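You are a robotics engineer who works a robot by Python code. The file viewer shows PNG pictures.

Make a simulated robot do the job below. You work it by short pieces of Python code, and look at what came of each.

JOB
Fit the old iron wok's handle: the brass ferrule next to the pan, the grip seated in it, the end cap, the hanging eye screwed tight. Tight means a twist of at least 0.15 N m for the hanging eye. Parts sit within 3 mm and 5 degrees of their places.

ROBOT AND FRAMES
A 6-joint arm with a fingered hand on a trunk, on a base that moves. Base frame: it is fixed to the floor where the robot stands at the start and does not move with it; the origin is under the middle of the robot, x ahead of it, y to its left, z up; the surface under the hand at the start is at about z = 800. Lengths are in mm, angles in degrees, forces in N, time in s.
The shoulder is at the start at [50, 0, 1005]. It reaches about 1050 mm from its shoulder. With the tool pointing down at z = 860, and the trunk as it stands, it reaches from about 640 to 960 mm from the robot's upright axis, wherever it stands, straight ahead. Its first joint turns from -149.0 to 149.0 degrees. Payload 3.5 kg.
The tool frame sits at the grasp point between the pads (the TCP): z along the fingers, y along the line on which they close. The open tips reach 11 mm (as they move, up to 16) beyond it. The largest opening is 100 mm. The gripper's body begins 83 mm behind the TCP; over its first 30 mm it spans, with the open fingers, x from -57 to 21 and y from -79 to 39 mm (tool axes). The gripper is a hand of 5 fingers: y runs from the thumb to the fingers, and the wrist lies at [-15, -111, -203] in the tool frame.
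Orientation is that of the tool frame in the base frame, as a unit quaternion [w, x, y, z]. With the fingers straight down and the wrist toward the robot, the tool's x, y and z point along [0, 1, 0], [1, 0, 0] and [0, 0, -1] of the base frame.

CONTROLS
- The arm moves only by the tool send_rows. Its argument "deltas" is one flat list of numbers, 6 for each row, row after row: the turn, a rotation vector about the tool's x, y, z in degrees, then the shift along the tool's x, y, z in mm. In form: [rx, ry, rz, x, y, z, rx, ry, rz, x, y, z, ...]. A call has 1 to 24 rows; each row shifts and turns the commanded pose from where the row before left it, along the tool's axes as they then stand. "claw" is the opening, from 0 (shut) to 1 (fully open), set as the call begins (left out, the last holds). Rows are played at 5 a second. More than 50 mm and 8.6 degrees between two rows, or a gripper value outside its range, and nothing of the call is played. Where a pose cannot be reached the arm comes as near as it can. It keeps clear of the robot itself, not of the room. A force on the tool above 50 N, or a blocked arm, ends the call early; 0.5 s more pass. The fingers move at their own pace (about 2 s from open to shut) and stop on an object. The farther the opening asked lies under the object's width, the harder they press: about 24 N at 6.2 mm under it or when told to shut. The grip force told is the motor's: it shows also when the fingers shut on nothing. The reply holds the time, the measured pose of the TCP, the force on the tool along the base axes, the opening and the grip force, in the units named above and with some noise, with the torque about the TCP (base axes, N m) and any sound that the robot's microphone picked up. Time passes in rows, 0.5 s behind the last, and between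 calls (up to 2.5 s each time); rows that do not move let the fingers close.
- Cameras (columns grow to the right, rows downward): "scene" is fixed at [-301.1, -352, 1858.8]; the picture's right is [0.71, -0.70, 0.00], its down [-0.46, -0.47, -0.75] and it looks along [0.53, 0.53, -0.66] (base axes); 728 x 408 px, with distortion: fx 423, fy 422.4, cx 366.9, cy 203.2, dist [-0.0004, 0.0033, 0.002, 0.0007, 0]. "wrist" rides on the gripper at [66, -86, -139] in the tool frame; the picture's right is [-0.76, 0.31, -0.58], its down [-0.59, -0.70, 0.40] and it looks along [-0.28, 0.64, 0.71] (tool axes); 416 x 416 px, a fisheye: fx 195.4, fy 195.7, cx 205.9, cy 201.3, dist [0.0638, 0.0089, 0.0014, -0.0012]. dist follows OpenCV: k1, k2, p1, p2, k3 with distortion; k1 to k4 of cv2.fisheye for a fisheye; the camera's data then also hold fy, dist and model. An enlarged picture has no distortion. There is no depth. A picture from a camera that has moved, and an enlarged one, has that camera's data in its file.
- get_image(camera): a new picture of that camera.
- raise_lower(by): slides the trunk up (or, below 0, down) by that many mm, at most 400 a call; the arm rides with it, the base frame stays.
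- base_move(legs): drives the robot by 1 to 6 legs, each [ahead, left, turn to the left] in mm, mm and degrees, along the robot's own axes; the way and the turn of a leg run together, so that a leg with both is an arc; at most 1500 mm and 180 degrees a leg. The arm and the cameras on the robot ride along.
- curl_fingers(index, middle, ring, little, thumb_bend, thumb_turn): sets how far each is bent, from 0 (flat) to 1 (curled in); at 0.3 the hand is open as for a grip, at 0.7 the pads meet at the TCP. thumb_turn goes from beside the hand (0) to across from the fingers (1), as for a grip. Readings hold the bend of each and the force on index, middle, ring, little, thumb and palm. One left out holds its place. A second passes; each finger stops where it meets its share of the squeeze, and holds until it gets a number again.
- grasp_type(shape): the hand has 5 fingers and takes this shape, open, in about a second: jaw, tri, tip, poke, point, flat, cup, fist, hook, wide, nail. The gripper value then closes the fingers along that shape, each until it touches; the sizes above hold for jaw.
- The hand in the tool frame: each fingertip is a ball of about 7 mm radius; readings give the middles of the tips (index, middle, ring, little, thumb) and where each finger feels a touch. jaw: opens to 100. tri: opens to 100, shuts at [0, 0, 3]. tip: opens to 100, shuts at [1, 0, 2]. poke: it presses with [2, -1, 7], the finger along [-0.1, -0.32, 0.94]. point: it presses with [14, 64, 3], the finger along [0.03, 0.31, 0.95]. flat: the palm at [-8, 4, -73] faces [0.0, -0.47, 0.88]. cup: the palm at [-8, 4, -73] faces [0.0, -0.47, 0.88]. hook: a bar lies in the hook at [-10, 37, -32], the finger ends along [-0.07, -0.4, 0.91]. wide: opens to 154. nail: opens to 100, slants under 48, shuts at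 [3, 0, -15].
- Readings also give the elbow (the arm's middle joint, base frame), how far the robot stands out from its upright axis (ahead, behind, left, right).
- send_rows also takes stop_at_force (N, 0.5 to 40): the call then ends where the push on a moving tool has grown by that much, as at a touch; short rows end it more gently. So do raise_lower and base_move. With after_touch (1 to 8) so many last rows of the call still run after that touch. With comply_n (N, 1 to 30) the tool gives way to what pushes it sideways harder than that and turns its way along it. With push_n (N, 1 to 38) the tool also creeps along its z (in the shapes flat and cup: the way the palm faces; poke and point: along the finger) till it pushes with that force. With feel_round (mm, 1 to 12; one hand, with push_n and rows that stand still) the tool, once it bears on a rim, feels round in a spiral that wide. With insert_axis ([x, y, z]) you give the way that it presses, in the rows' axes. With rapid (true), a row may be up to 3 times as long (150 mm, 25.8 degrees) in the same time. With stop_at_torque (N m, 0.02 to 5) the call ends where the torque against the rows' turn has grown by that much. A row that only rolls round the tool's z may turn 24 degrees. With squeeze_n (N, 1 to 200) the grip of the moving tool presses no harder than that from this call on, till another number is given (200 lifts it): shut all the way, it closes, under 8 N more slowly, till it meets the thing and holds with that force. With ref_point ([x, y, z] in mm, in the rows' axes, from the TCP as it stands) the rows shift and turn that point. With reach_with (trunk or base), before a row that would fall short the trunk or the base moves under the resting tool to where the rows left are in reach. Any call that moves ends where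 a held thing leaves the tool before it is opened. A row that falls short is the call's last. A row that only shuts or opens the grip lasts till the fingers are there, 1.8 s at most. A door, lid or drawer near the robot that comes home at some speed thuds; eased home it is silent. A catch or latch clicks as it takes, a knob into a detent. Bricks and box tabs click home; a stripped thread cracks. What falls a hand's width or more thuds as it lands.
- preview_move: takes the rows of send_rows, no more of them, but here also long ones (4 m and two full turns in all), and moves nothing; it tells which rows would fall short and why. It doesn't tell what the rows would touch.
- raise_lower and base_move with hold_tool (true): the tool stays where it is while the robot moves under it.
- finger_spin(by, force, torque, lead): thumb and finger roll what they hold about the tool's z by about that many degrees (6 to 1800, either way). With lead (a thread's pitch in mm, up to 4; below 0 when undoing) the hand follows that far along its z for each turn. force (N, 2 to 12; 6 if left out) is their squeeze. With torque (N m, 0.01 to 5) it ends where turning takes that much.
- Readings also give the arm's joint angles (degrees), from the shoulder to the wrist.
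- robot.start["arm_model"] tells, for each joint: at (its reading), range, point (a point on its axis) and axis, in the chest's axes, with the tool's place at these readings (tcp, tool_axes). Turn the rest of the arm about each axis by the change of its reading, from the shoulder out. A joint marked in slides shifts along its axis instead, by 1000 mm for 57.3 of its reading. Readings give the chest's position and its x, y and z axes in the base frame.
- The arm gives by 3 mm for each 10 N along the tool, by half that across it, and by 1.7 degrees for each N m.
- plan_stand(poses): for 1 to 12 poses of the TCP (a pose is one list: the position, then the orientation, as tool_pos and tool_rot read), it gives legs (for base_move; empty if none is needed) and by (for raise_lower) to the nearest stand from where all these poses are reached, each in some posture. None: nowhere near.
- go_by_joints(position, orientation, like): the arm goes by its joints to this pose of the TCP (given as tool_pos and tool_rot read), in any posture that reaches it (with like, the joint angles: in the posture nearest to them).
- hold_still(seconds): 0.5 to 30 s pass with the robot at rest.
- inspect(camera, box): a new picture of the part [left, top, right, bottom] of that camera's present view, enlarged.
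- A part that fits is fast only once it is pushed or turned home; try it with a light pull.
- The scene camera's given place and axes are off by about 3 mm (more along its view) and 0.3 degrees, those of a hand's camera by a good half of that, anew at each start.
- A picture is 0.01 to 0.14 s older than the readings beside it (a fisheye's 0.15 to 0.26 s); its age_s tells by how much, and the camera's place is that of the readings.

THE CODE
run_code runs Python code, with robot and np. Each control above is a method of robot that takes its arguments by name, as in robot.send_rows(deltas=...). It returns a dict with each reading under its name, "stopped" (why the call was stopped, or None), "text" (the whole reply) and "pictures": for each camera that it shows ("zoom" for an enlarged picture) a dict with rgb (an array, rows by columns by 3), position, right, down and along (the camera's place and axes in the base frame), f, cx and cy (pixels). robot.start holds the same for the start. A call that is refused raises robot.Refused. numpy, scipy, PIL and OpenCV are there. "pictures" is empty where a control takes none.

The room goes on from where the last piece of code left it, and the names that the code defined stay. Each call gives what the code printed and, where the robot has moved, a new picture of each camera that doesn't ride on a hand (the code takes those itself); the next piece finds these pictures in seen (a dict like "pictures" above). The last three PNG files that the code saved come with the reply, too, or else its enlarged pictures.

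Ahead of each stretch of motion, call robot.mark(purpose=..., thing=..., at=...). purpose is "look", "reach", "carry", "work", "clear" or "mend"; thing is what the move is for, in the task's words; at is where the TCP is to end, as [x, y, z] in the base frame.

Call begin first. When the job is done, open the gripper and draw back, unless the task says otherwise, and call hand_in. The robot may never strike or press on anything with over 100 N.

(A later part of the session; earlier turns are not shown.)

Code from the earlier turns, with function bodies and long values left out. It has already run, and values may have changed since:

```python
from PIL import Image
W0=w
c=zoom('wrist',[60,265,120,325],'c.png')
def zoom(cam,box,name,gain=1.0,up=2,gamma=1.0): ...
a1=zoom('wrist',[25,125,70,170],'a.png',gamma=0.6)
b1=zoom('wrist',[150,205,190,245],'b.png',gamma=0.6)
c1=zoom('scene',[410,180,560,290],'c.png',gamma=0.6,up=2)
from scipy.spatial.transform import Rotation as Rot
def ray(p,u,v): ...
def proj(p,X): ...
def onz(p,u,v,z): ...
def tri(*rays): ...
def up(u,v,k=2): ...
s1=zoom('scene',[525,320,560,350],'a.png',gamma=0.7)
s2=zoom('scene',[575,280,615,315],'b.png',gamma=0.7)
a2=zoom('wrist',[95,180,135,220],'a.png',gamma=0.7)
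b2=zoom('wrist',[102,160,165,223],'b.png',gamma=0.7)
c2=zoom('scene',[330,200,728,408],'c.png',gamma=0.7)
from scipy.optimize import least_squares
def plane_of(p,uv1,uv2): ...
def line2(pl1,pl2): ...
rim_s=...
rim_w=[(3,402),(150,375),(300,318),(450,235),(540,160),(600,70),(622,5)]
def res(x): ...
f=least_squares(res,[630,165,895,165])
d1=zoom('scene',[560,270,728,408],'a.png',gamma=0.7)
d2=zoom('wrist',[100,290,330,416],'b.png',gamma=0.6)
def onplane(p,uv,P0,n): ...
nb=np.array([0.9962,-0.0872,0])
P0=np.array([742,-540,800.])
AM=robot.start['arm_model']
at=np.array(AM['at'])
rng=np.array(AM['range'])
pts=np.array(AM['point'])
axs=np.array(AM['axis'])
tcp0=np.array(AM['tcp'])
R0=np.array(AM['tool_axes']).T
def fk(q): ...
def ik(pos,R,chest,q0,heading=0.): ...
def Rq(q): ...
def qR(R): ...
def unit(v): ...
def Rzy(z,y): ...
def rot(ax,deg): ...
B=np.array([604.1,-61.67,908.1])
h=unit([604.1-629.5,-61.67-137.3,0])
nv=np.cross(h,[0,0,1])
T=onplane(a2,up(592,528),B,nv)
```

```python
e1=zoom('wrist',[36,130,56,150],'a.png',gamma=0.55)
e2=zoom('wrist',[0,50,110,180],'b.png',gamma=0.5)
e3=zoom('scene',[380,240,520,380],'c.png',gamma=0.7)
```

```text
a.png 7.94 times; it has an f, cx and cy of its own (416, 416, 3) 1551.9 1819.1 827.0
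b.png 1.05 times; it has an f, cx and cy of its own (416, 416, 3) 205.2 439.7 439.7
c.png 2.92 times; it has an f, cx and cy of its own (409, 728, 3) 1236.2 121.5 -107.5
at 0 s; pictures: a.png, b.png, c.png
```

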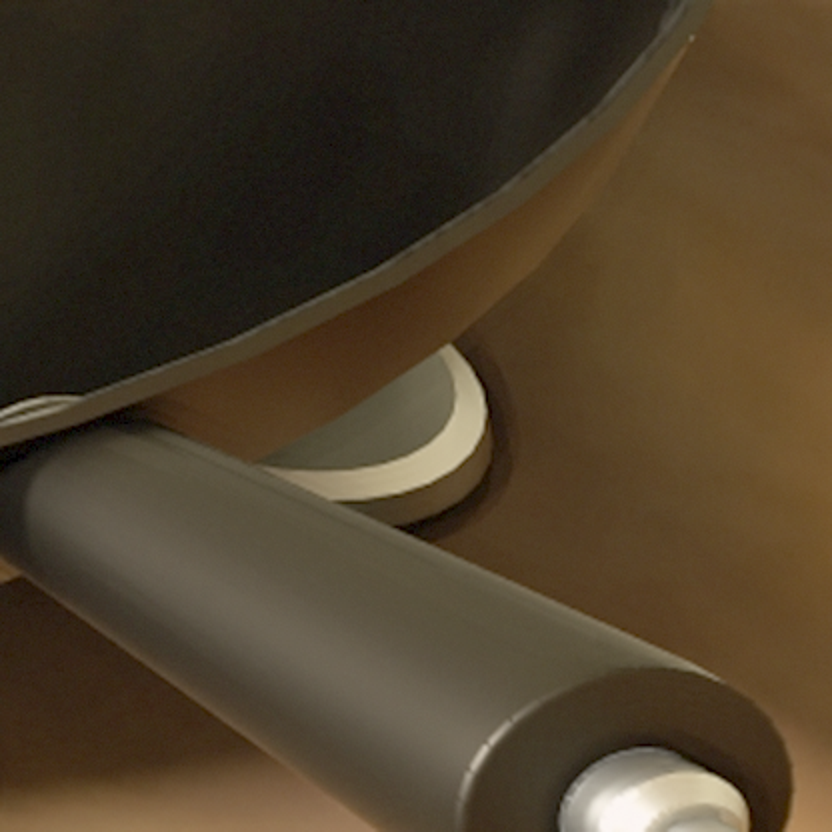

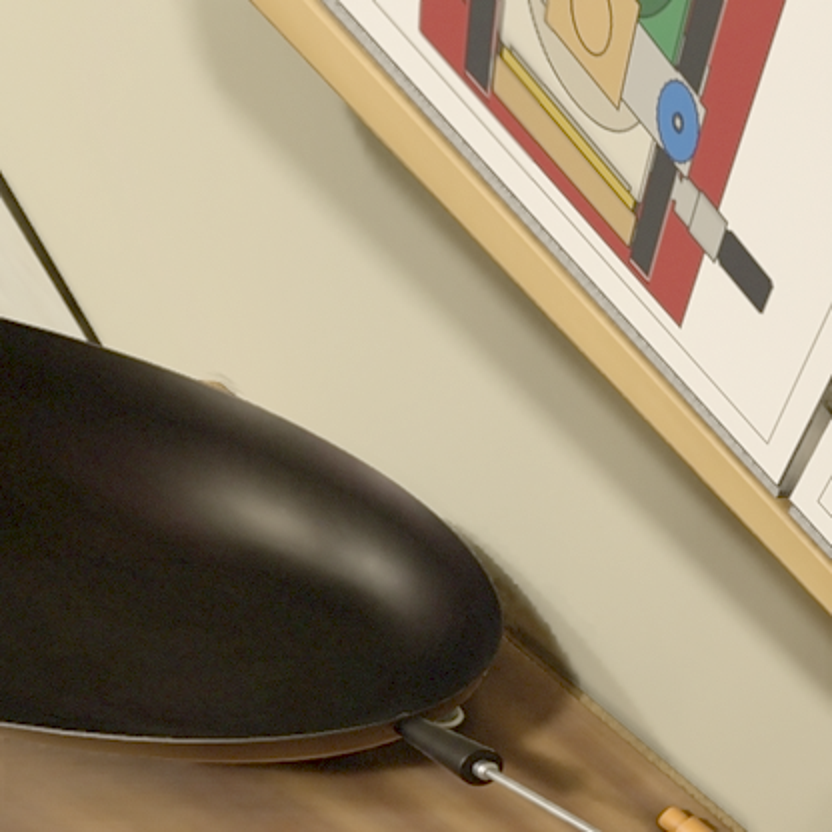

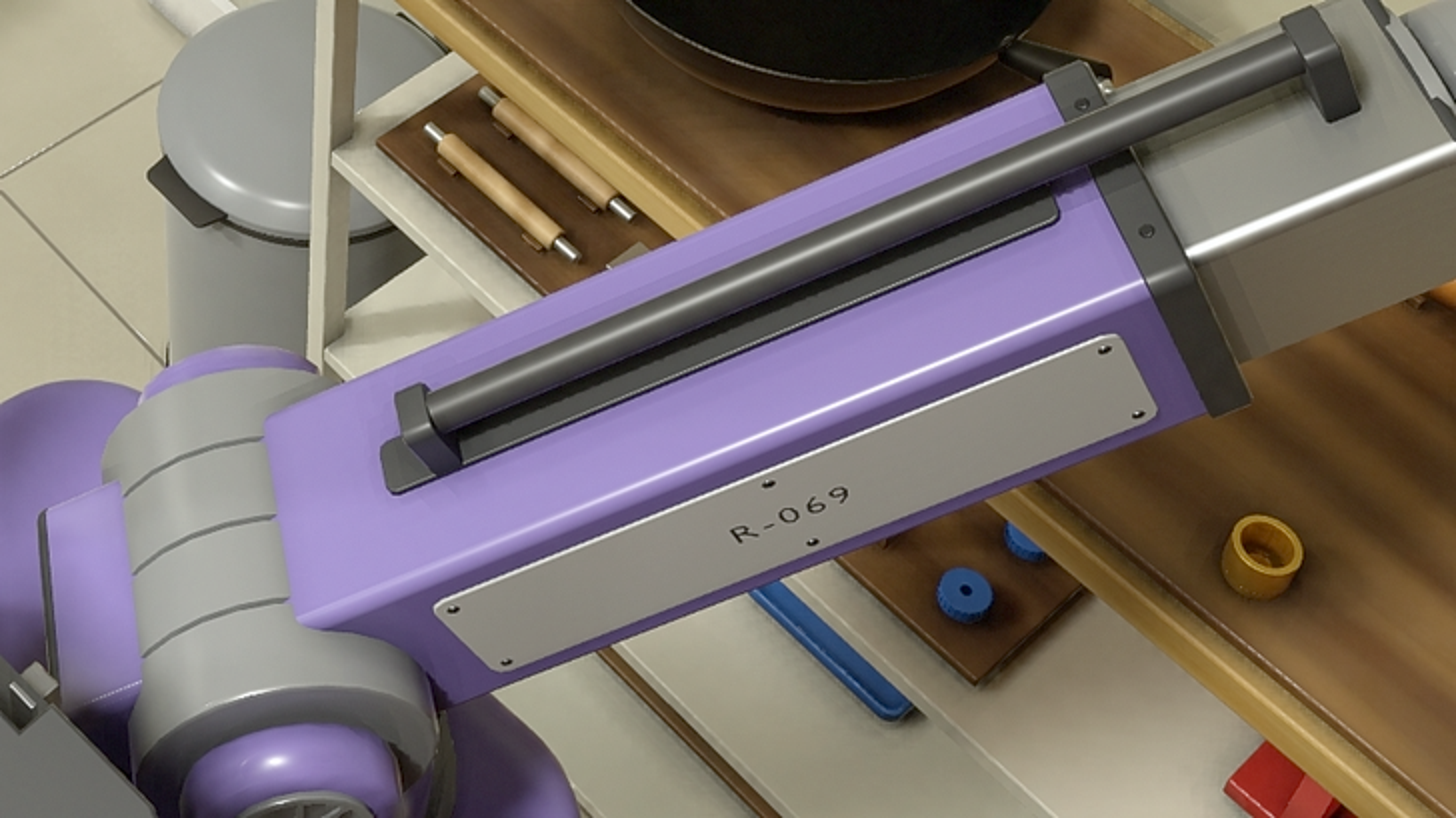

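```python
def fitcirc(p,L,z):
    P=np.array([onz(p,*up(*uv),z)[:2] for uv in L])
    A=np.c_[2*P,np.ones(len(P))];s=np.linalg.lstsq(A,(P**2).sum(1),rcond=None)[0]
    r=np.sqrt(s[2]+s[0]**2+s[1]**2);return s[:2],r,np.std(np.linalg.norm(P-s[:2],axis=1))
print('inner',fitcirc(e1,[(441,348),(451,370),(454,400),(445,425),(420,447),(385,463),(340,470),(295,469),(265,464)],817))
print('outer',fitcirc(e1,[(451,344),(470,367),(485,400),(484,430),(466,460),(430,484),(385,498),(345,501)],815))
print('bottom',fitcirc(e1,[(492,450),(480,480),(450,507),(410,524)],810))
print('ferrule outer',fitcirc(s1,[(568,315),(590,262),(640,231),(700,226),(770,247),(840,295),(885,360),(893,410),(875,465),(830,497),(770,504),(700,488),(630,442),(585,380)],837.2))
print('ferrule inner',fitcirc(s1,[(604,320),(625,277),(690,257),(770,277),(835,330),(858,390),(845,445),(790,472),(720,463),(650,420),(615,370)],837.2))
for z in (808,810,812):print('ferrule bottom',z,fitcirc(s1,[(520,480),(550,545),(600,588),(660,615),(720,622),(770,607)],z))
print('ferrule line',fitcirc(s1,[(520,460),(545,510),(600,560),(660,588)],816))
# wok underside: every silhouette ray is tangent; give the envelope r(z)
C=np.array([629.5,137.3])
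sil=[(c1,uv) for uv in [(290,405),(330,465),(380,515),(440,555),(500,578),(570,588),(640,588),(700,578),(760,553),(800,527)]]+[(e1,uv) for uv in [(690,45),(610,180),(530,275),(450,343),(350,410),(265,460)]]+[(a1,uv) for uv in [(3,497),(100,472),(185,443)]]
for z in range(810,895,5):
    print(z,[round(min(np.linalg.norm(onz(p,*up(*uv),z)[:2]-C) for p,uv in sil if p is pp),1) for pp in (c1,e1,a1)])
```

```text
inner (array([665.77,  44.99]), np.float64(13.244655015770533), np.float64(0.09654830019342157))
outer (array([665.53,  44.48]), np.float64(15.13839031159468), np.float64(0.04450939632427044))
bottom (array([665.26,  45.28]), np.float64(15.85239248792057), np.float64(0.0037726815810014214))
ferrule outer (array([ 476.59, -238.05]), np.float64(15.442883695708753), np.float64(0.126088809891149))
ferrule inner (array([ 476.68, -238.11]), np.float64(12.036103815626916), np.float64(0.1813120938703187))
ferrule bottom 808 (array([ 480.29, -237.4 ]), np.float64(14.231949182923016), np.float64(0.07305258604848258))
ferrule bottom 810 (array([ 478.81, -237.62]), np.float64(14.204861346634637), np.float64(0.07291354420218972))
ferrule bottom 812 (array([ 477.32, -237.84]), np.float64(14.177773510342492), np.float64(0.07277450235592896))
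ferrule line (array([ 477.54, -236.69]), np.float64(14.492100090084126), np.float64(0.03516604500429759))
810 [np.float64(87.9), np.float64(100.3), np.float64(94.5)]
815 [np.float64(92.3), np.float64(102.7), np.float64(98.1)]
820 [np.float64(96.8), np.float64(105.2), np.float64(101.7)]
825 [np.float64(101.2), np.float64(107.8), np.float64(105.3)]
830 [np.float64(105.7), np.float64(110.5), np.float64(109.0)]
835 [np.float64(110.2), np.float64(113.3), np.float64(112.6)]
840 [np.float64(114.7), np.float64(116.1), np.float64(116.0)]
845 [np.float64(119.0), np.float64(119.0), np.float64(119.4)]
850 [np.float64(122.1), np.float64(122.0), np.float64(122.8)]
855 [np.float64(125.1), np.float64(125.1), np.float64(126.2)]
860 [np.float64(128.1), np.float64(128.0), np.float64(129.7)]
865 [np.float64(130.3), np.float64(130.2), np.float64(133.2)]
870 [np.float64(132.6), np.float64(131.9), np.float64(136.7)]
875 [np.float64(135.1), np.float64(133.4), np.float64(140.2)]
880 [np.float64(137.5), np.float64(135.1), np.float64(143.8)]
885 [np.float64(140.1), np.float64(137.0), np.float64(147.3)]
890 [np.float64(142.8), np.float64(138.9), np.float64(150.9)]
at 0 s; pictures: none, as the robot has not moved
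```

```python
robot.mark(purpose='reach',thing='brass ferrule',at=[476.5,-238,828])
r=robot.grasp_type(shape='tri');print(r['text'])
r2=robot.get_image(camera='wrist');Image.fromarray(r2['pictures']['wrist']['rgb']).resize((832,832),Image.LANCZOS).save('a.png')
chest=np.array(r['chest position']);q=np.array(r['joint angles'])
Rdown=np.array([[0,1,0],[1,0,0],[0,0,-1.]]).T
for a_ in (25,30):
  for yaw in (10,20,30):
    R=rot([0,0,1],yaw)@Rdown@rot([0,1,0],a_)
    print(a_,yaw,R.T@[0,0,-1],ik(np.array([476.5,-238,828]),R,chest,q))
```

```text
time: 0.9
tool_pos: [553.0, -278.0, 1063.5]
tool_rot: [0.0, 0.707, 0.707, 0.0]
wrist_force: [1.0, 0.7, 0.9]
torque: [0.01, 0.01, -0.01]
grip_width: 99.5
finger_force: 0.1
shape: tri
bend: [0.31, 0.3, 0.9, 0.91, 0.29, 0.98]
finger forces: [0.0, 0.0, 0.1, 0.0, 0.0, 0.0]
fingertips: [[8.7, 55.2, 0.0], [-8.8, 56.9, 3.7], [-24.8, -14.9, -34.7], [-35.1, -14.5, -41.1], [-0.4, -58.1, 3.9]]
joint angles: [36.8, 118.2, 0.0, 4.3, 21.1, -87.2, -31.9]
elbow: [370.6, -238.5, 1217.9]
trunk travel left (down, up): [-500.0, 210.0]
robot x, y, heading: [-2.2, 0.8, 0.1]
stands out: [624.0, 310.0, 310.0, 344.0]
chest position: [-0.0, -0.6, 1004.4]
chest axes: [[1.0, 0.0, -0.0004], [0.0, 1.0, 0.0], [0.0004, 0.0, 1.0]]
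25 10 [-0.42  0.    0.91] (array([ 46.66,  90.08,   0.  ,   0.43,  43.54, -87.27, -49.23]), np.float64(2.964969050904521e-13))
25 20 [-0.42  0.    0.91] (array([ 45.98,  90.07,   0.  ,   1.88,  43.5 , -93.7 , -55.99]), np.float64(1.3094174003813014e-13))
25 30 [-0.42  0.    0.91] (array([ 44.91,  90.07,   0.  ,   3.26,  42.74, -99.8 , -62.55]), np.float64(2.687282960794137e-13))
30 10 [-0.5   0.    0.87] (array([ 47.61,  89.01,   0.  ,   1.16,  46.21, -90.17, -47.71]), np.float64(5.471465906718518e-13))
30 20 [-0.5   0.    0.87] (array([ 46.65,  89.06,   0.  ,   2.68,  45.69, -96.71, -53.96]), np.float64(2.845260636352194e-13))
30 30 [-0.5   0.    0.87] (array([  45.32,   89.1 ,    0.  ,    4.1 ,   44.5 , -102.88,  -60.14]), np.float64(2.6637446333174167e-13))
at 1 s; pictures: scene, a.png
```

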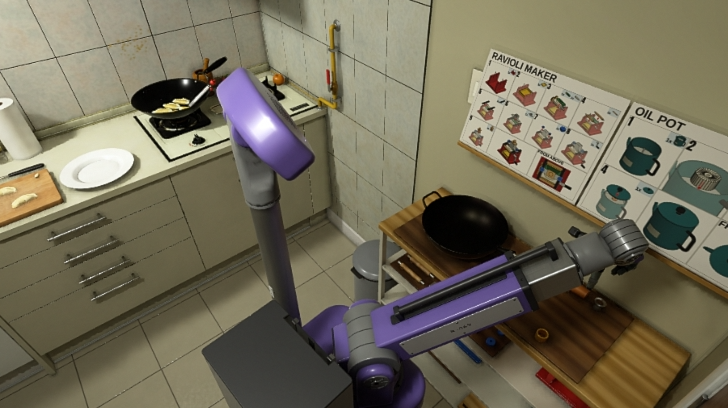

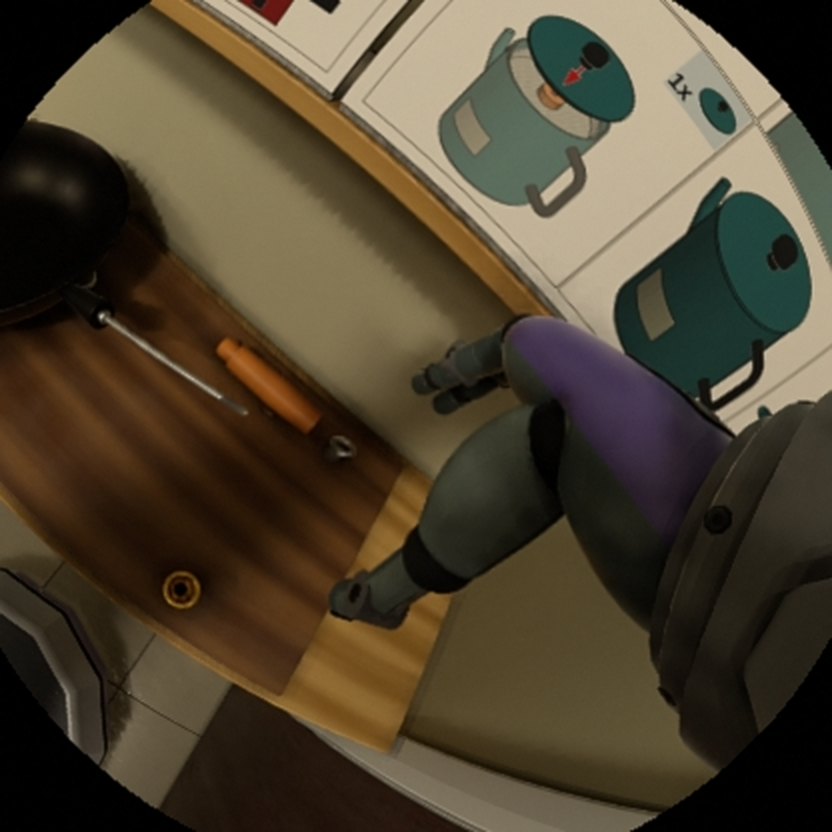

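```python
from scipy.spatial.transform import Slerp
class St: pass
st=St(); st.p=np.array(r['tool_pos'],float); st.R=Rq(r['tool_rot']); st.r=r
def path(wps,step=30.,astep=6.,p0=None,R0=None,ease=True):
    # wps: list of (p,R); gives evenly spaced poses along the corner-free line
    P=[st.p if p0 is None else p0]+[np.array(w[0],float) for w in wps];Rs=[st.R if R0 is None else R0]+[w[1] for w in wps]
    L=[max(np.linalg.norm(P[i+1]-P[i])/step,np.degrees(Rot.from_matrix(Rs[i].T@Rs[i+1]).magnitude())/astep,1e-6) for i in range(len(wps))]
    s=np.r_[0,np.cumsum(L)];n=int(np.ceil(s[-1]*(1.25 if ease else 1)-1e-6));n=max(n,1)
    t=np.arange(1,n+1)/n
    if ease and n>3:
        v=np.minimum(1,np.minimum(t-0.5/n,1-t+0.5/n)/0.25*0.8+0.2);t=np.cumsum(v)/v.sum()
    t=np.clip(t*s[-1],0,s[-1]);sl=Slerp(s,Rot.from_matrix(Rs));P=np.array(P)
    return [(np.array([np.interp(x,s,P[:,k]) for k in range(3)]),sl(x).as_matrix()) for x in t]
def rows_of(poses):
    p,R=st.p,st.R;out=[]
    for p1,R1 in poses:
        out+=list(np.degrees(Rot.from_matrix(R.T@R1).as_rotvec()))+list(R.T@(p1-p));p,R=p1,R1
    return [float(x) for x in out]
def brief(r):
    print('t',r['time'],'stop',r['stopped'],'pos',r['tool_pos'],'F',r['wrist_force'],'T',r['torque'],'w',r['grip_width'],'ff',r['finger forces'],'q',r['joint angles'])
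def play(poses,verbose=False,**kw):
    for i in range(0,len(poses),24):
        ch=poses[i:i+24]
        r=robot.send_rows(deltas=rows_of(ch),**kw);st.r=r
        pm,Rm=np.array(r['tool_pos'],float),Rq(r['tool_rot'])
        err=pm-ch[-1][0];ea=np.degrees(Rot.from_matrix(Rm@ch[-1][1].T).as_rotvec())
        if verbose or r['stopped']: print(r['text'])
        else: brief(r)
        print('  err',err,ea)
        if r['stopped'] or 'push_n' in kw or 'comply_n' in kw or np.linalg.norm(err)>8:
            st.p,st.R=pm,Rm
            if r['stopped'] or np.linalg.norm(err)>8: return r
        else: st.p,st.R=ch[-1]
    return r
def check(poses):
    q=np.array(st.r['joint angles']);ch=np.array(st.r['chest position']);hd=st.r['robot x, y, heading'][2];Q=[]
    for p,R in poses:
        q,e=ik(p,R,ch,q,hd);Q.append(q)
    Q=np.array(Q);print(len(poses),'rows; qmin',Q.min(0),'qmax',Q.max(0),'ok',bool(((Q>=rng[:,0]-1e-6)&(Q<=rng[:,1]+1e-6)).all()))
    return Q
def wrist(name='w.png',gamma=0.7):
    p=robot.get_image(camera='wrist')['pictures']['wrist']
    Image.fromarray(((p['rgb']/255.)**gamma*255).astype(np.uint8)).resize((832,832),Image.LANCZOS).save(name);return p
Rf=rot([0,0,1],18)@Rdown@rot([0,1,0],27)
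FER=np.array([476.4,-237.5,812.])
pre=FER+[0,0,18+50]
ps=path([(pre,Rf)],step=30)
check(ps)
print(robot.preview_move(deltas=rows_of(ps))['text'])
r=play(ps,claw=0.6,verbose=True)
W1=wrist()
```

```text
9 rows; qmin [ 37.45  95.47   0.     2.01  22.74 -97.75 -49.79] qmax [ 46.53 117.21   0.     4.05  44.88 -87.66 -32.68] ok True
every row is in reach
fingertips at the last pose, as now bent (base frame): [[526.0, -213.0, 884.0], [533.0, -226.0, 873.0], [474.0, -277.0, 901.0], [479.0, -289.0, 901.0], [421.0, -254.0, 878.0]]
time: 3.2
tool_pos: [475.7, -238.5, 878.6]
tool_rot: [-0.189, 0.571, 0.787, 0.136]
wrist_force: [-0.5, 0.7, 0.0]
torque: [0.02, 0.0, -0.04]
grip_width: 60.6
finger_force: 0.2
shape: tri
bend: [0.46, 0.46, 0.94, 0.96, 0.46, 1.0]
finger forces: [0.0, 0.0, 0.1, 0.1, 0.0, 0.0]
fingertips: [[8.1, 36.3, 4.3], [-8.6, 36.5, 4.2], [-23.8, -16.9, -40.9], [-33.4, -16.3, -49.3], [0.3, -38.0, 3.3]]
joint angles: [46.5, 95.5, 0.0, 2.0, 44.9, -97.9, -49.9]
elbow: [334.0, -300.0, 1045.4]
joints allow a turn about the tool's z of: [20.0, 0.0]
trunk travel left (down, up): [-500.0, 210.0]
robot x, y, heading: [-2.2, 0.8, 0.1]
stands out: [548.0, 310.0, 310.0, 437.0]
chest position: [-0.1, -0.8, 1004.4]
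chest axes: [[1.0, 0.0, -0.0003], [0.0, 1.0, 0.0002], [0.0003, -0.0002, 1.0]]
  err [-0.7 -1.  -1.4] [-0.09  0.08  0.1 ]
at 3 s; pictures: scene, w.png
```

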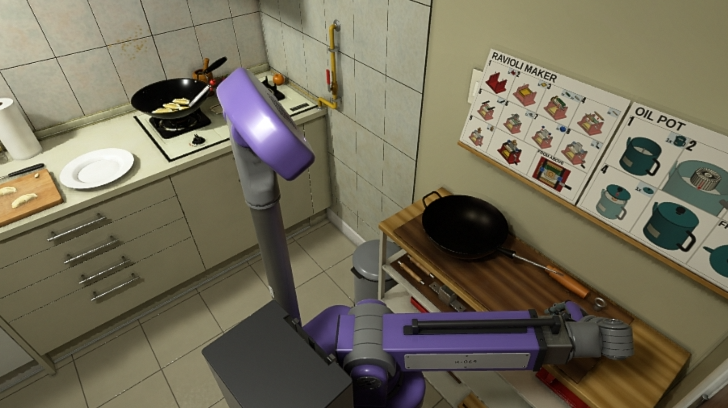

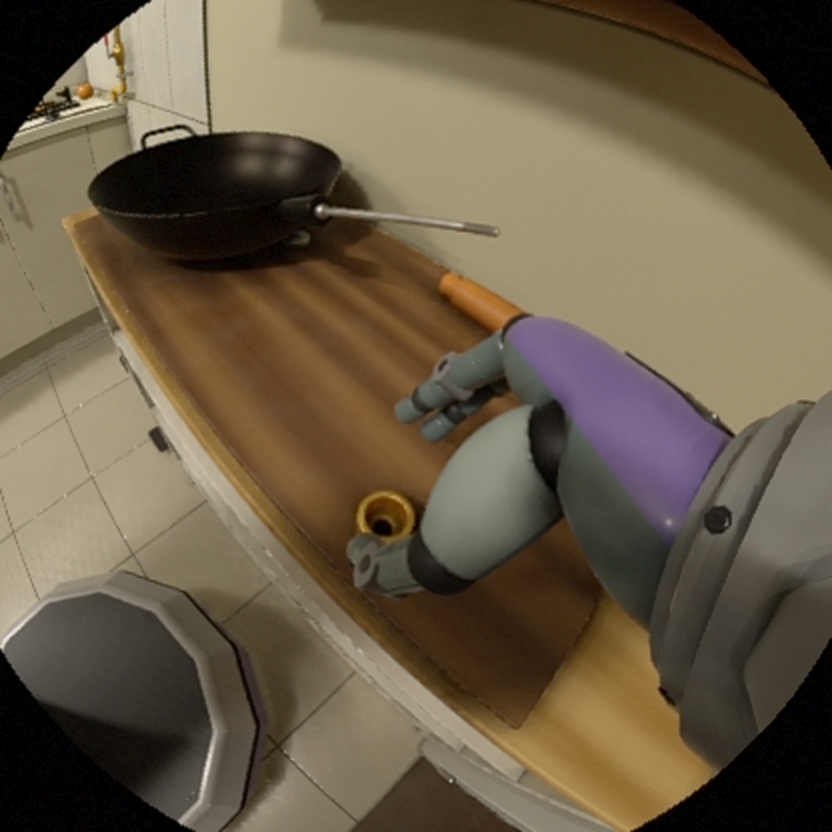

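```python
f1=zoom('wrist',[132,88,176,132],'a.png',gamma=0.6)
f2=zoom('wrist',[220,97,256,133],'b.png',gamma=0.7)
f3=zoom('scene',[495,238,570,282],'c.png',gamma=0.7)
print(f1['position'])
```

```text
a.png 7.20 times; it has an f, cx and cy of its own (416, 416, 3) 1407.8 625.6 935.4
b.png 7.94 times; it has an f, cx and cy of its own (416, 416, 3) 1551.9 -69.9 945.0
c.png 9.27 times; it has an f, cx and cy of its own (409, 728, 3) 3921.6 -1169.1 -321.2
[ 396.3 -269.  1033.9]
at 3 s; pictures: a.png, b.png, c.png
```

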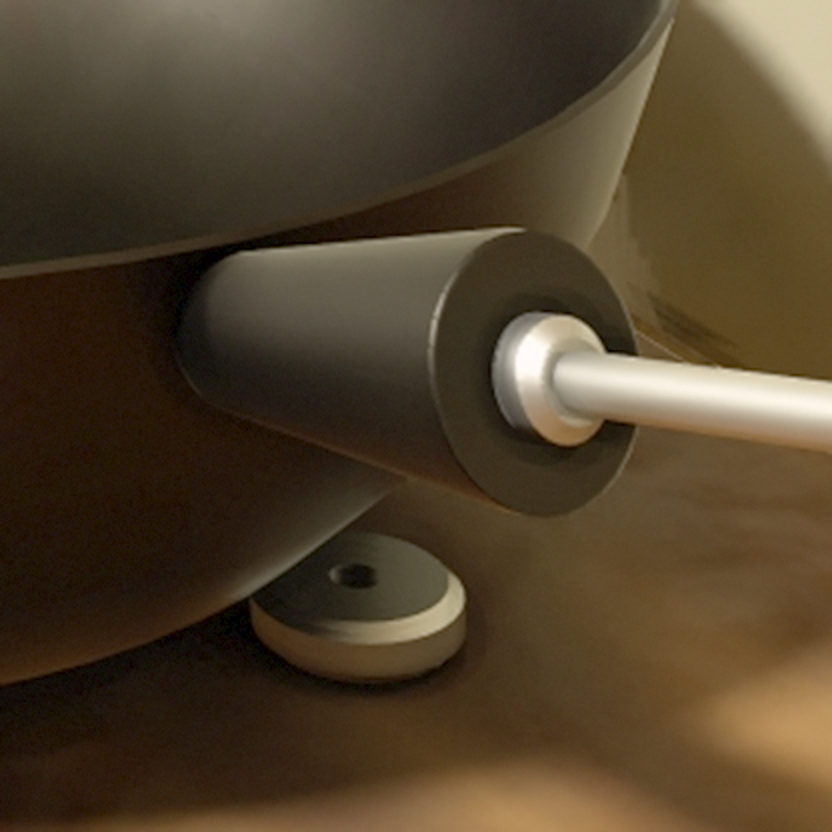

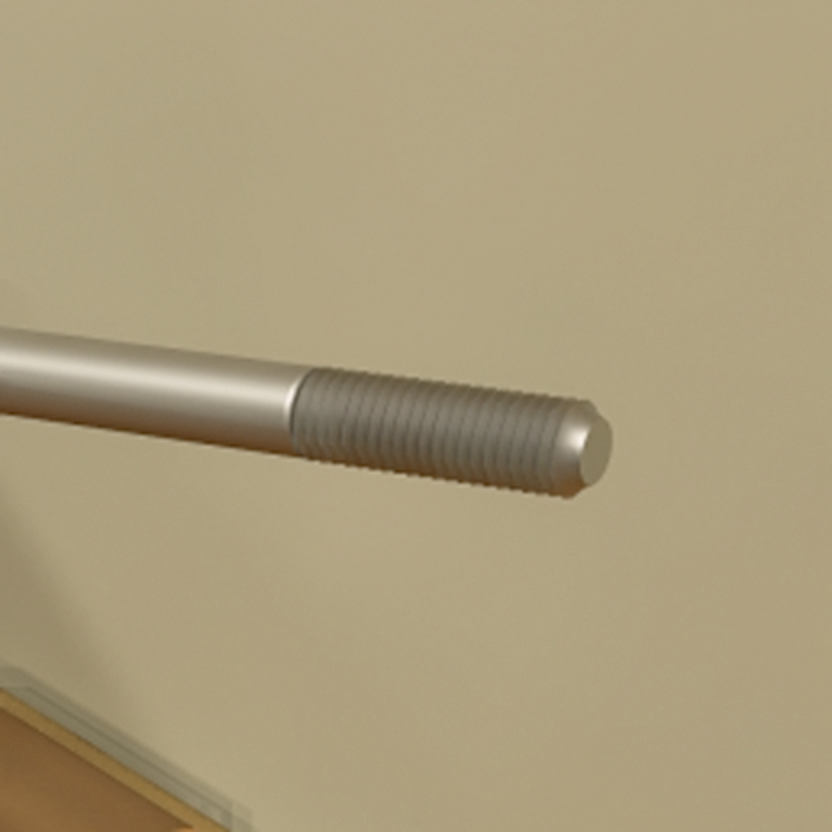

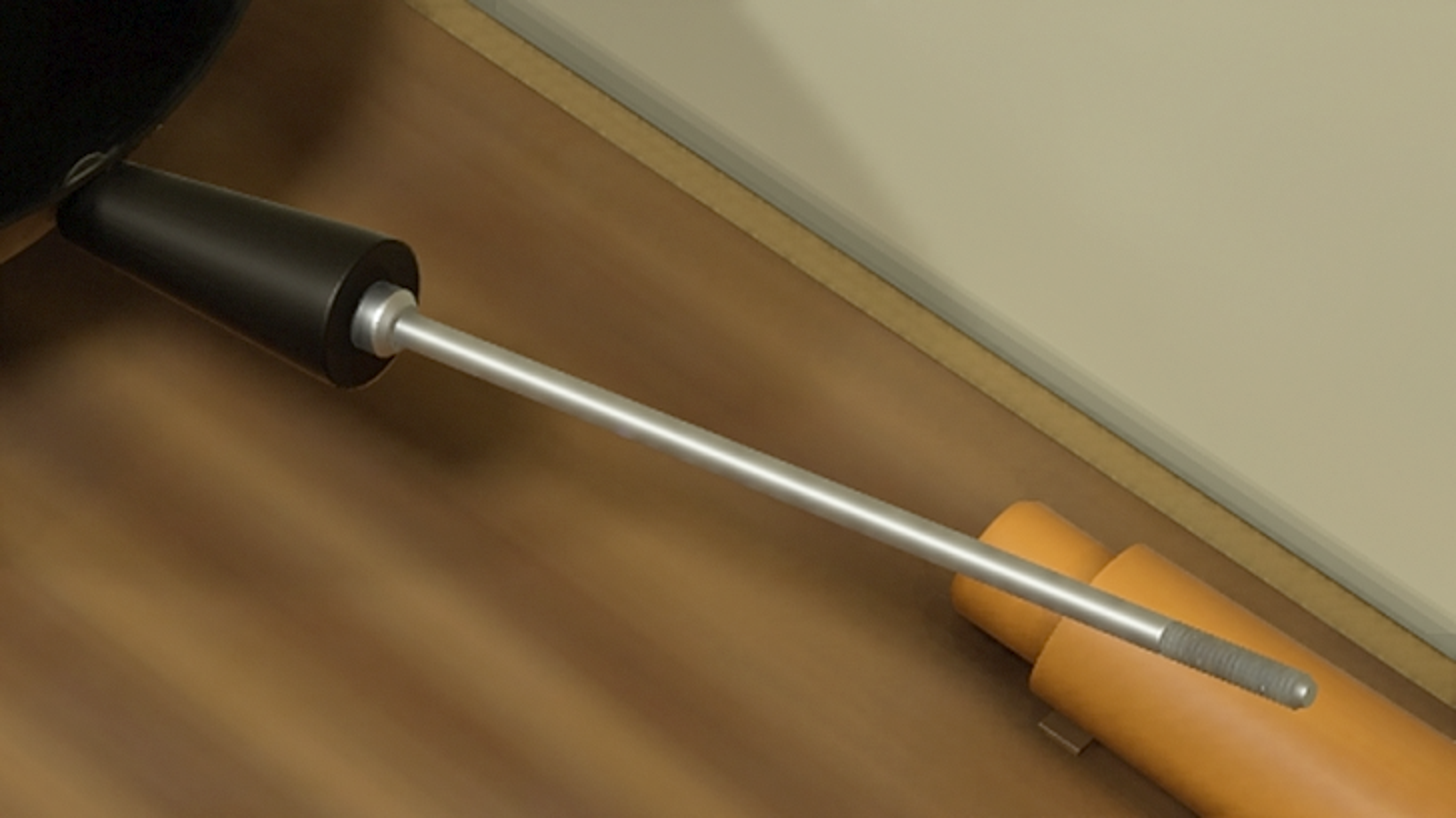

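```python
f4=zoom('wrist',[170,235,215,280],'a.png',gamma=0.7)
f5=zoom('wrist',[215,125,265,175],'b.png',gamma=0.7)
f6=zoom('scene',[535,258,615,314],'c.png',gamma=0.7)
```

```text
a.png 7.94 times; it has an f, cx and cy of its own (416, 416, 3) 1551.9 320.5 -256.6
b.png 7.56 times; it has an f, cx and cy of its own (416, 416, 3) 1476.3 -65.6 615.5
c.png 7.28 times; it has an f, cx and cy of its own (409, 728, 3) 3080.9 -1148.9 -397.1
at 3 s; pictures: a.png, b.png, c.png
```

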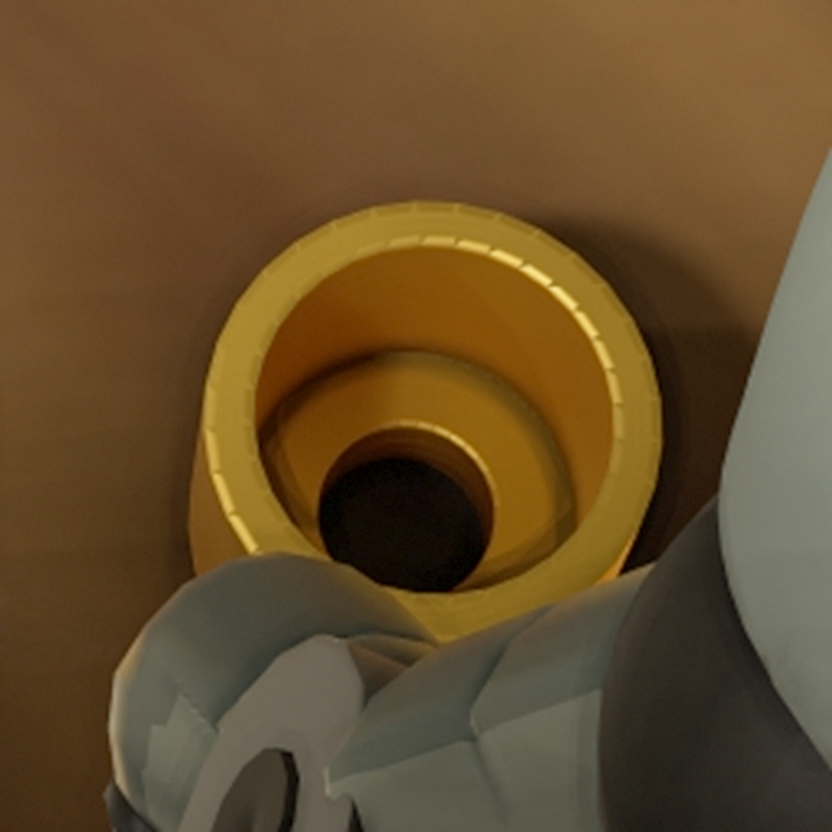

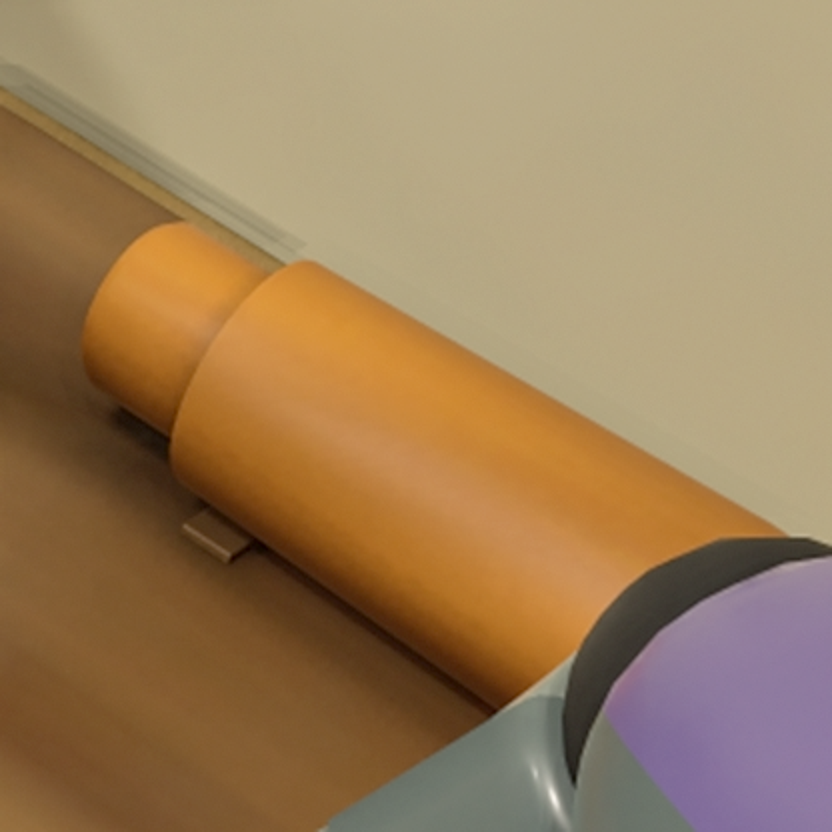

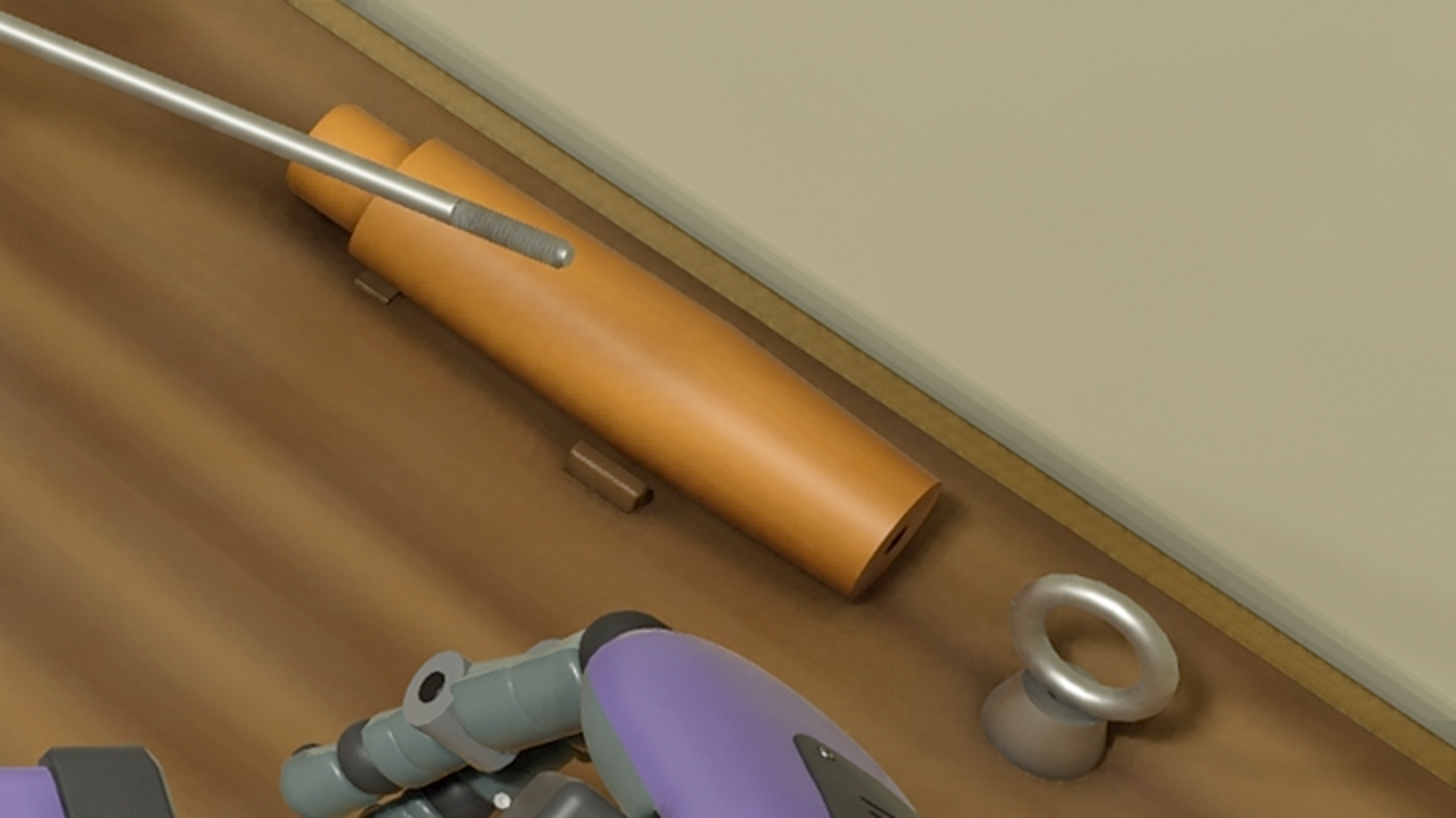

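```python
OBS=[]
def ob(name,p,uv,k=2,sig=1.0): OBS.append((name,p,up(*uv,k),sig))
ob('tip',a2,(592,528));ob('tip',f2,(596,452));ob('tip',f3,(1308,692))
ob('sock',a1,(538,571));ob('sock',f1,(535,372));ob('sock',f3,(372,313))
ob('fer',c,(242.5,180),1);ob('fer',s1,(731,365));ob('fer',f4,(432,421))
ob('ch1',b2,(181,349));ob('ch1',f5,(183,526));ob('ch1',f6,(357,282))
ob('ch2',b2,(217,376));ob('ch2',f5,(226,560));ob('ch2',f6,(388,303))
ob('eye',b1,(457,386),sig=2);ob('eye',s2,(850,525),sig=2)
ob('gend',b1,(213,205),sig=3);ob('gend',s2,(536,352),sig=2)
ob('cap',f1,(353,575));OBS.append(('cap',e1,proj(e1,[665.77,44.99,817])[0],2.0))
def isscene(p): return abs(p['position'][0]+301.1)<0.2
def corr(p,x):
    q=dict(p);M=np.stack([p['right'],p['down'],p['along']],1)
    U,_,Vt=np.linalg.svd(M);M=U@Vt
    d=x[6:12] if isscene(p) else x[0:6]
    q['position']=p['position']+M@d[:3];M=M@Rot.from_rotvec(np.radians(d[3:])).as_matrix()
    q['right'],q['down'],q['along']=M.T;return q
EXTRA=[]
def BA(show=True):
    names=sorted(set(o[0] for o in OBS))
    X0=np.concatenate([tri(*[ray(o[1],*o[2]) for o in OBS if o[0]==n])[0] for n in names])
    def res(x):
        out=[x[0:3]/1.5,x[3:6]/0.17,x[6:9]/[3,3,5],x[9:12]/0.3]
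        for n,p,uv,s in OBS:
            i=12+3*names.index(n);X=x[i:i+3];o,d=ray(corr(p,x),*uv)
            out.append(np.cross(X-o,d)/(0.25*s))
        for fn in EXTRA: out.append(fn(x))
        return np.concatenate(out)
    f=least_squares(res,np.r_[np.zeros(12),X0])
    cov=np.sqrt(np.diag(np.linalg.inv(f.jac.T@f.jac)))
    PT={n:f.x[12+3*i:15+3*i] for i,n in enumerate(names)}
    if show:
        print('cam',f.x[:12],'\n sd',cov[:12],'cost',f.cost)
        for i,n in enumerate(names): print(n,PT[n],cov[12+3*i:15+3*i],[round(float(np.linalg.norm(np.cross(PT[n]-ray(corr(p,f.x),*uv)[0],ray(corr(p,f.x),*uv)[1]))),2) for m,p,uv,s in OBS if m==n])
    return f.x[:12],PT
CX,PT=BA()
U=unit(PT['sock']-PT['tip']);print(U,np.linalg.norm(PT['sock']-PT['tip']),np.degrees(np.arcsin(-U[2])),np.degrees(np.arctan2(U[0],U[1])))
zf=PT['fer'][2]
print('outer',fitcirc(corr(f4,CX),[(202,420),(222,325),(290,245),(420,202),(540,232),(625,310),(661,420),(645,525)],zf))
print('inner',fitcirc(corr(f4,CX),[(256,420),(285,315),(350,263),(430,247),(520,272),(590,340),(612,420),(590,515),(520,575),(430,592),(300,530)],zf))
for dz in (16,18,20):print('hole',dz,fitcirc(corr(f4,CX),[(319,510),(340,455),(405,427),(465,452),(493,510),(478,565)],zf-dz))
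```

```text
cam [ 0.84  0.04 -0.76  0.   -0.05 -0.05 -1.27  0.43 -2.64 -0.02 -0.09  0.05] 
 sd [1.1  1.32 0.68 0.11 0.12 0.13 2.31 2.29 2.63 0.12 0.11 0.14] cost 2.592470336337013
cap [664.93  44.9  817.84] [2.13 1.6  1.66] [0.04, 0.14]
ch1 [ 689.15 -152.43  810.96] [1.91 1.3  1.57] [0.07, 0.12, 0.13]
ch2 [ 689.27 -159.64  809.95] [1.91 1.3  1.58] [0.14, 0.21, 0.08]
eye [ 682.82 -304.37  837.5 ] [2.17 1.4  2.3 ] [0.15, 0.15]
fer [ 475.51 -236.92  833.21] [1.46 1.19 1.39] [0.16, 0.14, 0.07]
gend [ 690.77 -264.73  826.76] [2.69 1.39 2.87] [0.1, 0.05]
sock [608.29 -51.29 897.82] [1.67 1.16 1.21] [0.07, 0.07, 0.14]
tip [ 594.8  -202.86  946.76] [1.51 1.12 1.17] [0.08, 0.07, 0.15]
[ 0.08  0.95 -0.31] 159.8420068337616 17.827543561978764 5.0832895489052925
outer (array([ 475.77, -236.91]), np.float64(15.6602269026817), np.float64(0.08064925402102081))
inner (array([ 476.  , -236.82]), np.float64(12.126159345297534), np.float64(0.10749267521824657))
hole 16 (array([ 475.29, -237.15]), np.float64(6.2581905286798625), np.float64(0.037132714813940974))
hole 18 (array([ 476.02, -236.85]), np.float64(6.3157661243726615), np.float64(0.03747433723087871))
hole 20 (array([ 476.74, -236.55]), np.float64(6.37334172002148), np.float64(0.037815959647761445))
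at 3 s; pictures: none, as the robot has not moved
```

```python
def meas(): return np.array(st.r['tool_pos'],float),Rq(st.r['tool_rot'])
def bias(): return meas()[0]-st.p
G=np.array([475.8,-236.9,823.5])-Rf@np.array([0,-0.5,4.])
ps=path([(G-bias(),Rf)],step=16)
r=play(ps,stop_at_force=6)
r=play([(st.p,st.R)]*2,claw=0.0,squeeze_n=15,verbose=True)
W2=wrist()
```

```text
t 5.6 stop None pos [478.4, -238.3, 828.5] F [-0.6, -0.3, 0.0] T [-0.03, -0.01, 0.0] w 60.6 ff [0.1, 0.0, 0.0, 0.1, 0.1, 0.0] q [46.4, 89.8, 0.0, 2.0, 44.5, -93.7, -53.8]
  err [ 0.86 -0.83  0.04] [-0.03  0.06 -0.17]
time: 7.9
tool_pos: [477.6, -238.1, 828.1]
tool_rot: [-0.188, 0.572, 0.786, 0.137]
wrist_force: [-0.1, 1.1, 0.2]
mean force: [0.13, 0.08, 0.22]
torque: [-0.02, 0.01, -0.01]
grip_width: 22.9
finger_force: 11.1
shape: tri
bend: [0.64, 0.64, 0.95, 0.98, 0.57, 1.0]
finger forces: [4.7, 6.0, 0.0, 0.0, 9.9, 0.1]
fingertips: [[9.1, 15.0, 4.1], [-7.4, 14.1, 4.2], [-23.4, -18.4, -43.9], [-31.7, -16.5, -52.2], [1.3, -23.0, 3.3]]
touch: [[7.6, 11.2, 3.1], [-6.8, 10.4, 4.6], -, -, [2.4, -19.6, 2.9]]
joint angles: [46.4, 89.8, 0.0, 1.9, 44.4, -93.6, -53.9]
elbow: [335.0, -301.3, 1001.1]
joints allow a turn about the tool's z of: [20.0, 0.0]
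trunk travel left (down, up): [-500.0, 210.0]
robot x, y, heading: [-2.2, 0.8, 0.1]
stands out: [535.0, 310.0, 310.0, 436.0]
chest position: [-0.1, -0.8, 1004.4]
chest axes: [[1.0, 0.0, -0.0003], [0.0, 1.0, 0.0002], [0.0003, -0.0002, 1.0]]
  err [ 0.06 -0.63 -0.36] [-0.08 -0.04 -0.09]
at 8 s; pictures: scene, w.png
```

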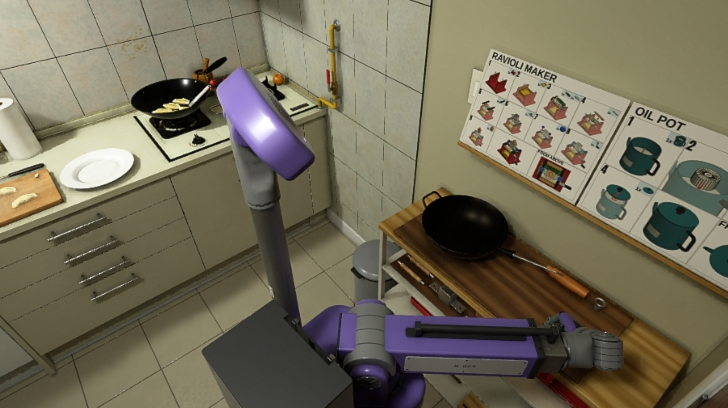

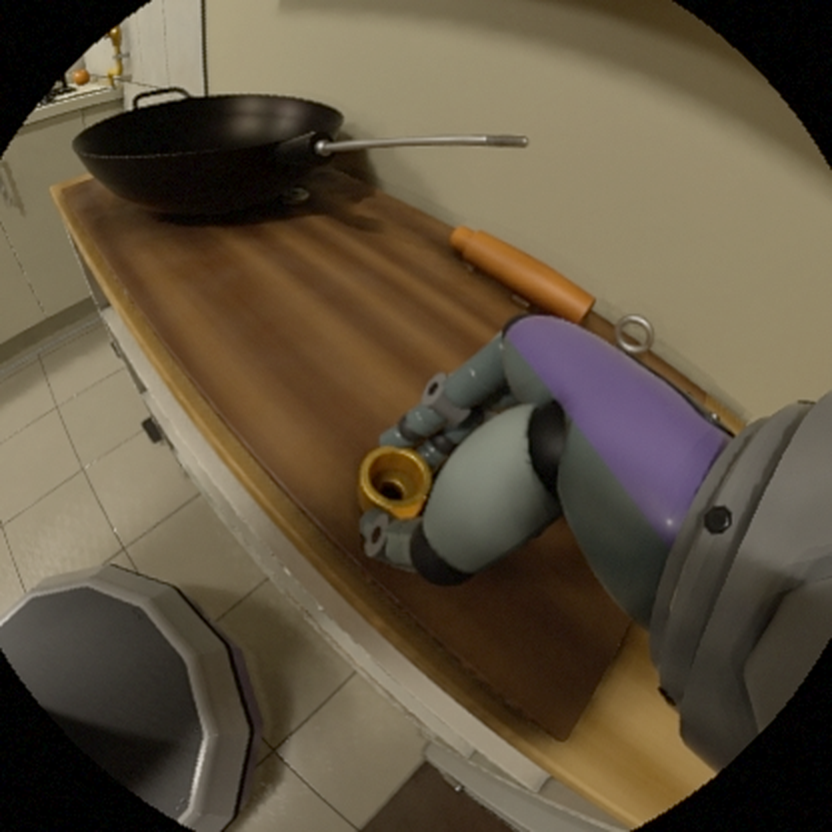

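```python
g1=zoom('wrist',[175,218,221,264],'a.png',gamma=0.7);g1pose=meas()
g2=zoom('wrist',[130,60,178,108],'b.png',gamma=0.5)
g3=zoom('wrist',[235,53,271,89],'c.png',gamma=0.7)
```

```text
a.png 7.94 times; it has an f, cx and cy of its own (416, 416, 3) 1551.9 273.1 -115.8
b.png 5.73 times; it has an f, cx and cy of its own (416, 416, 3) 1119.6 558.9 987.4
c.png 7.20 times; it has an f, cx and cy of its own (416, 416, 3) 1407.8 -195.9 1308.4
at 8 s; pictures: a.png, b.png, c.png
```

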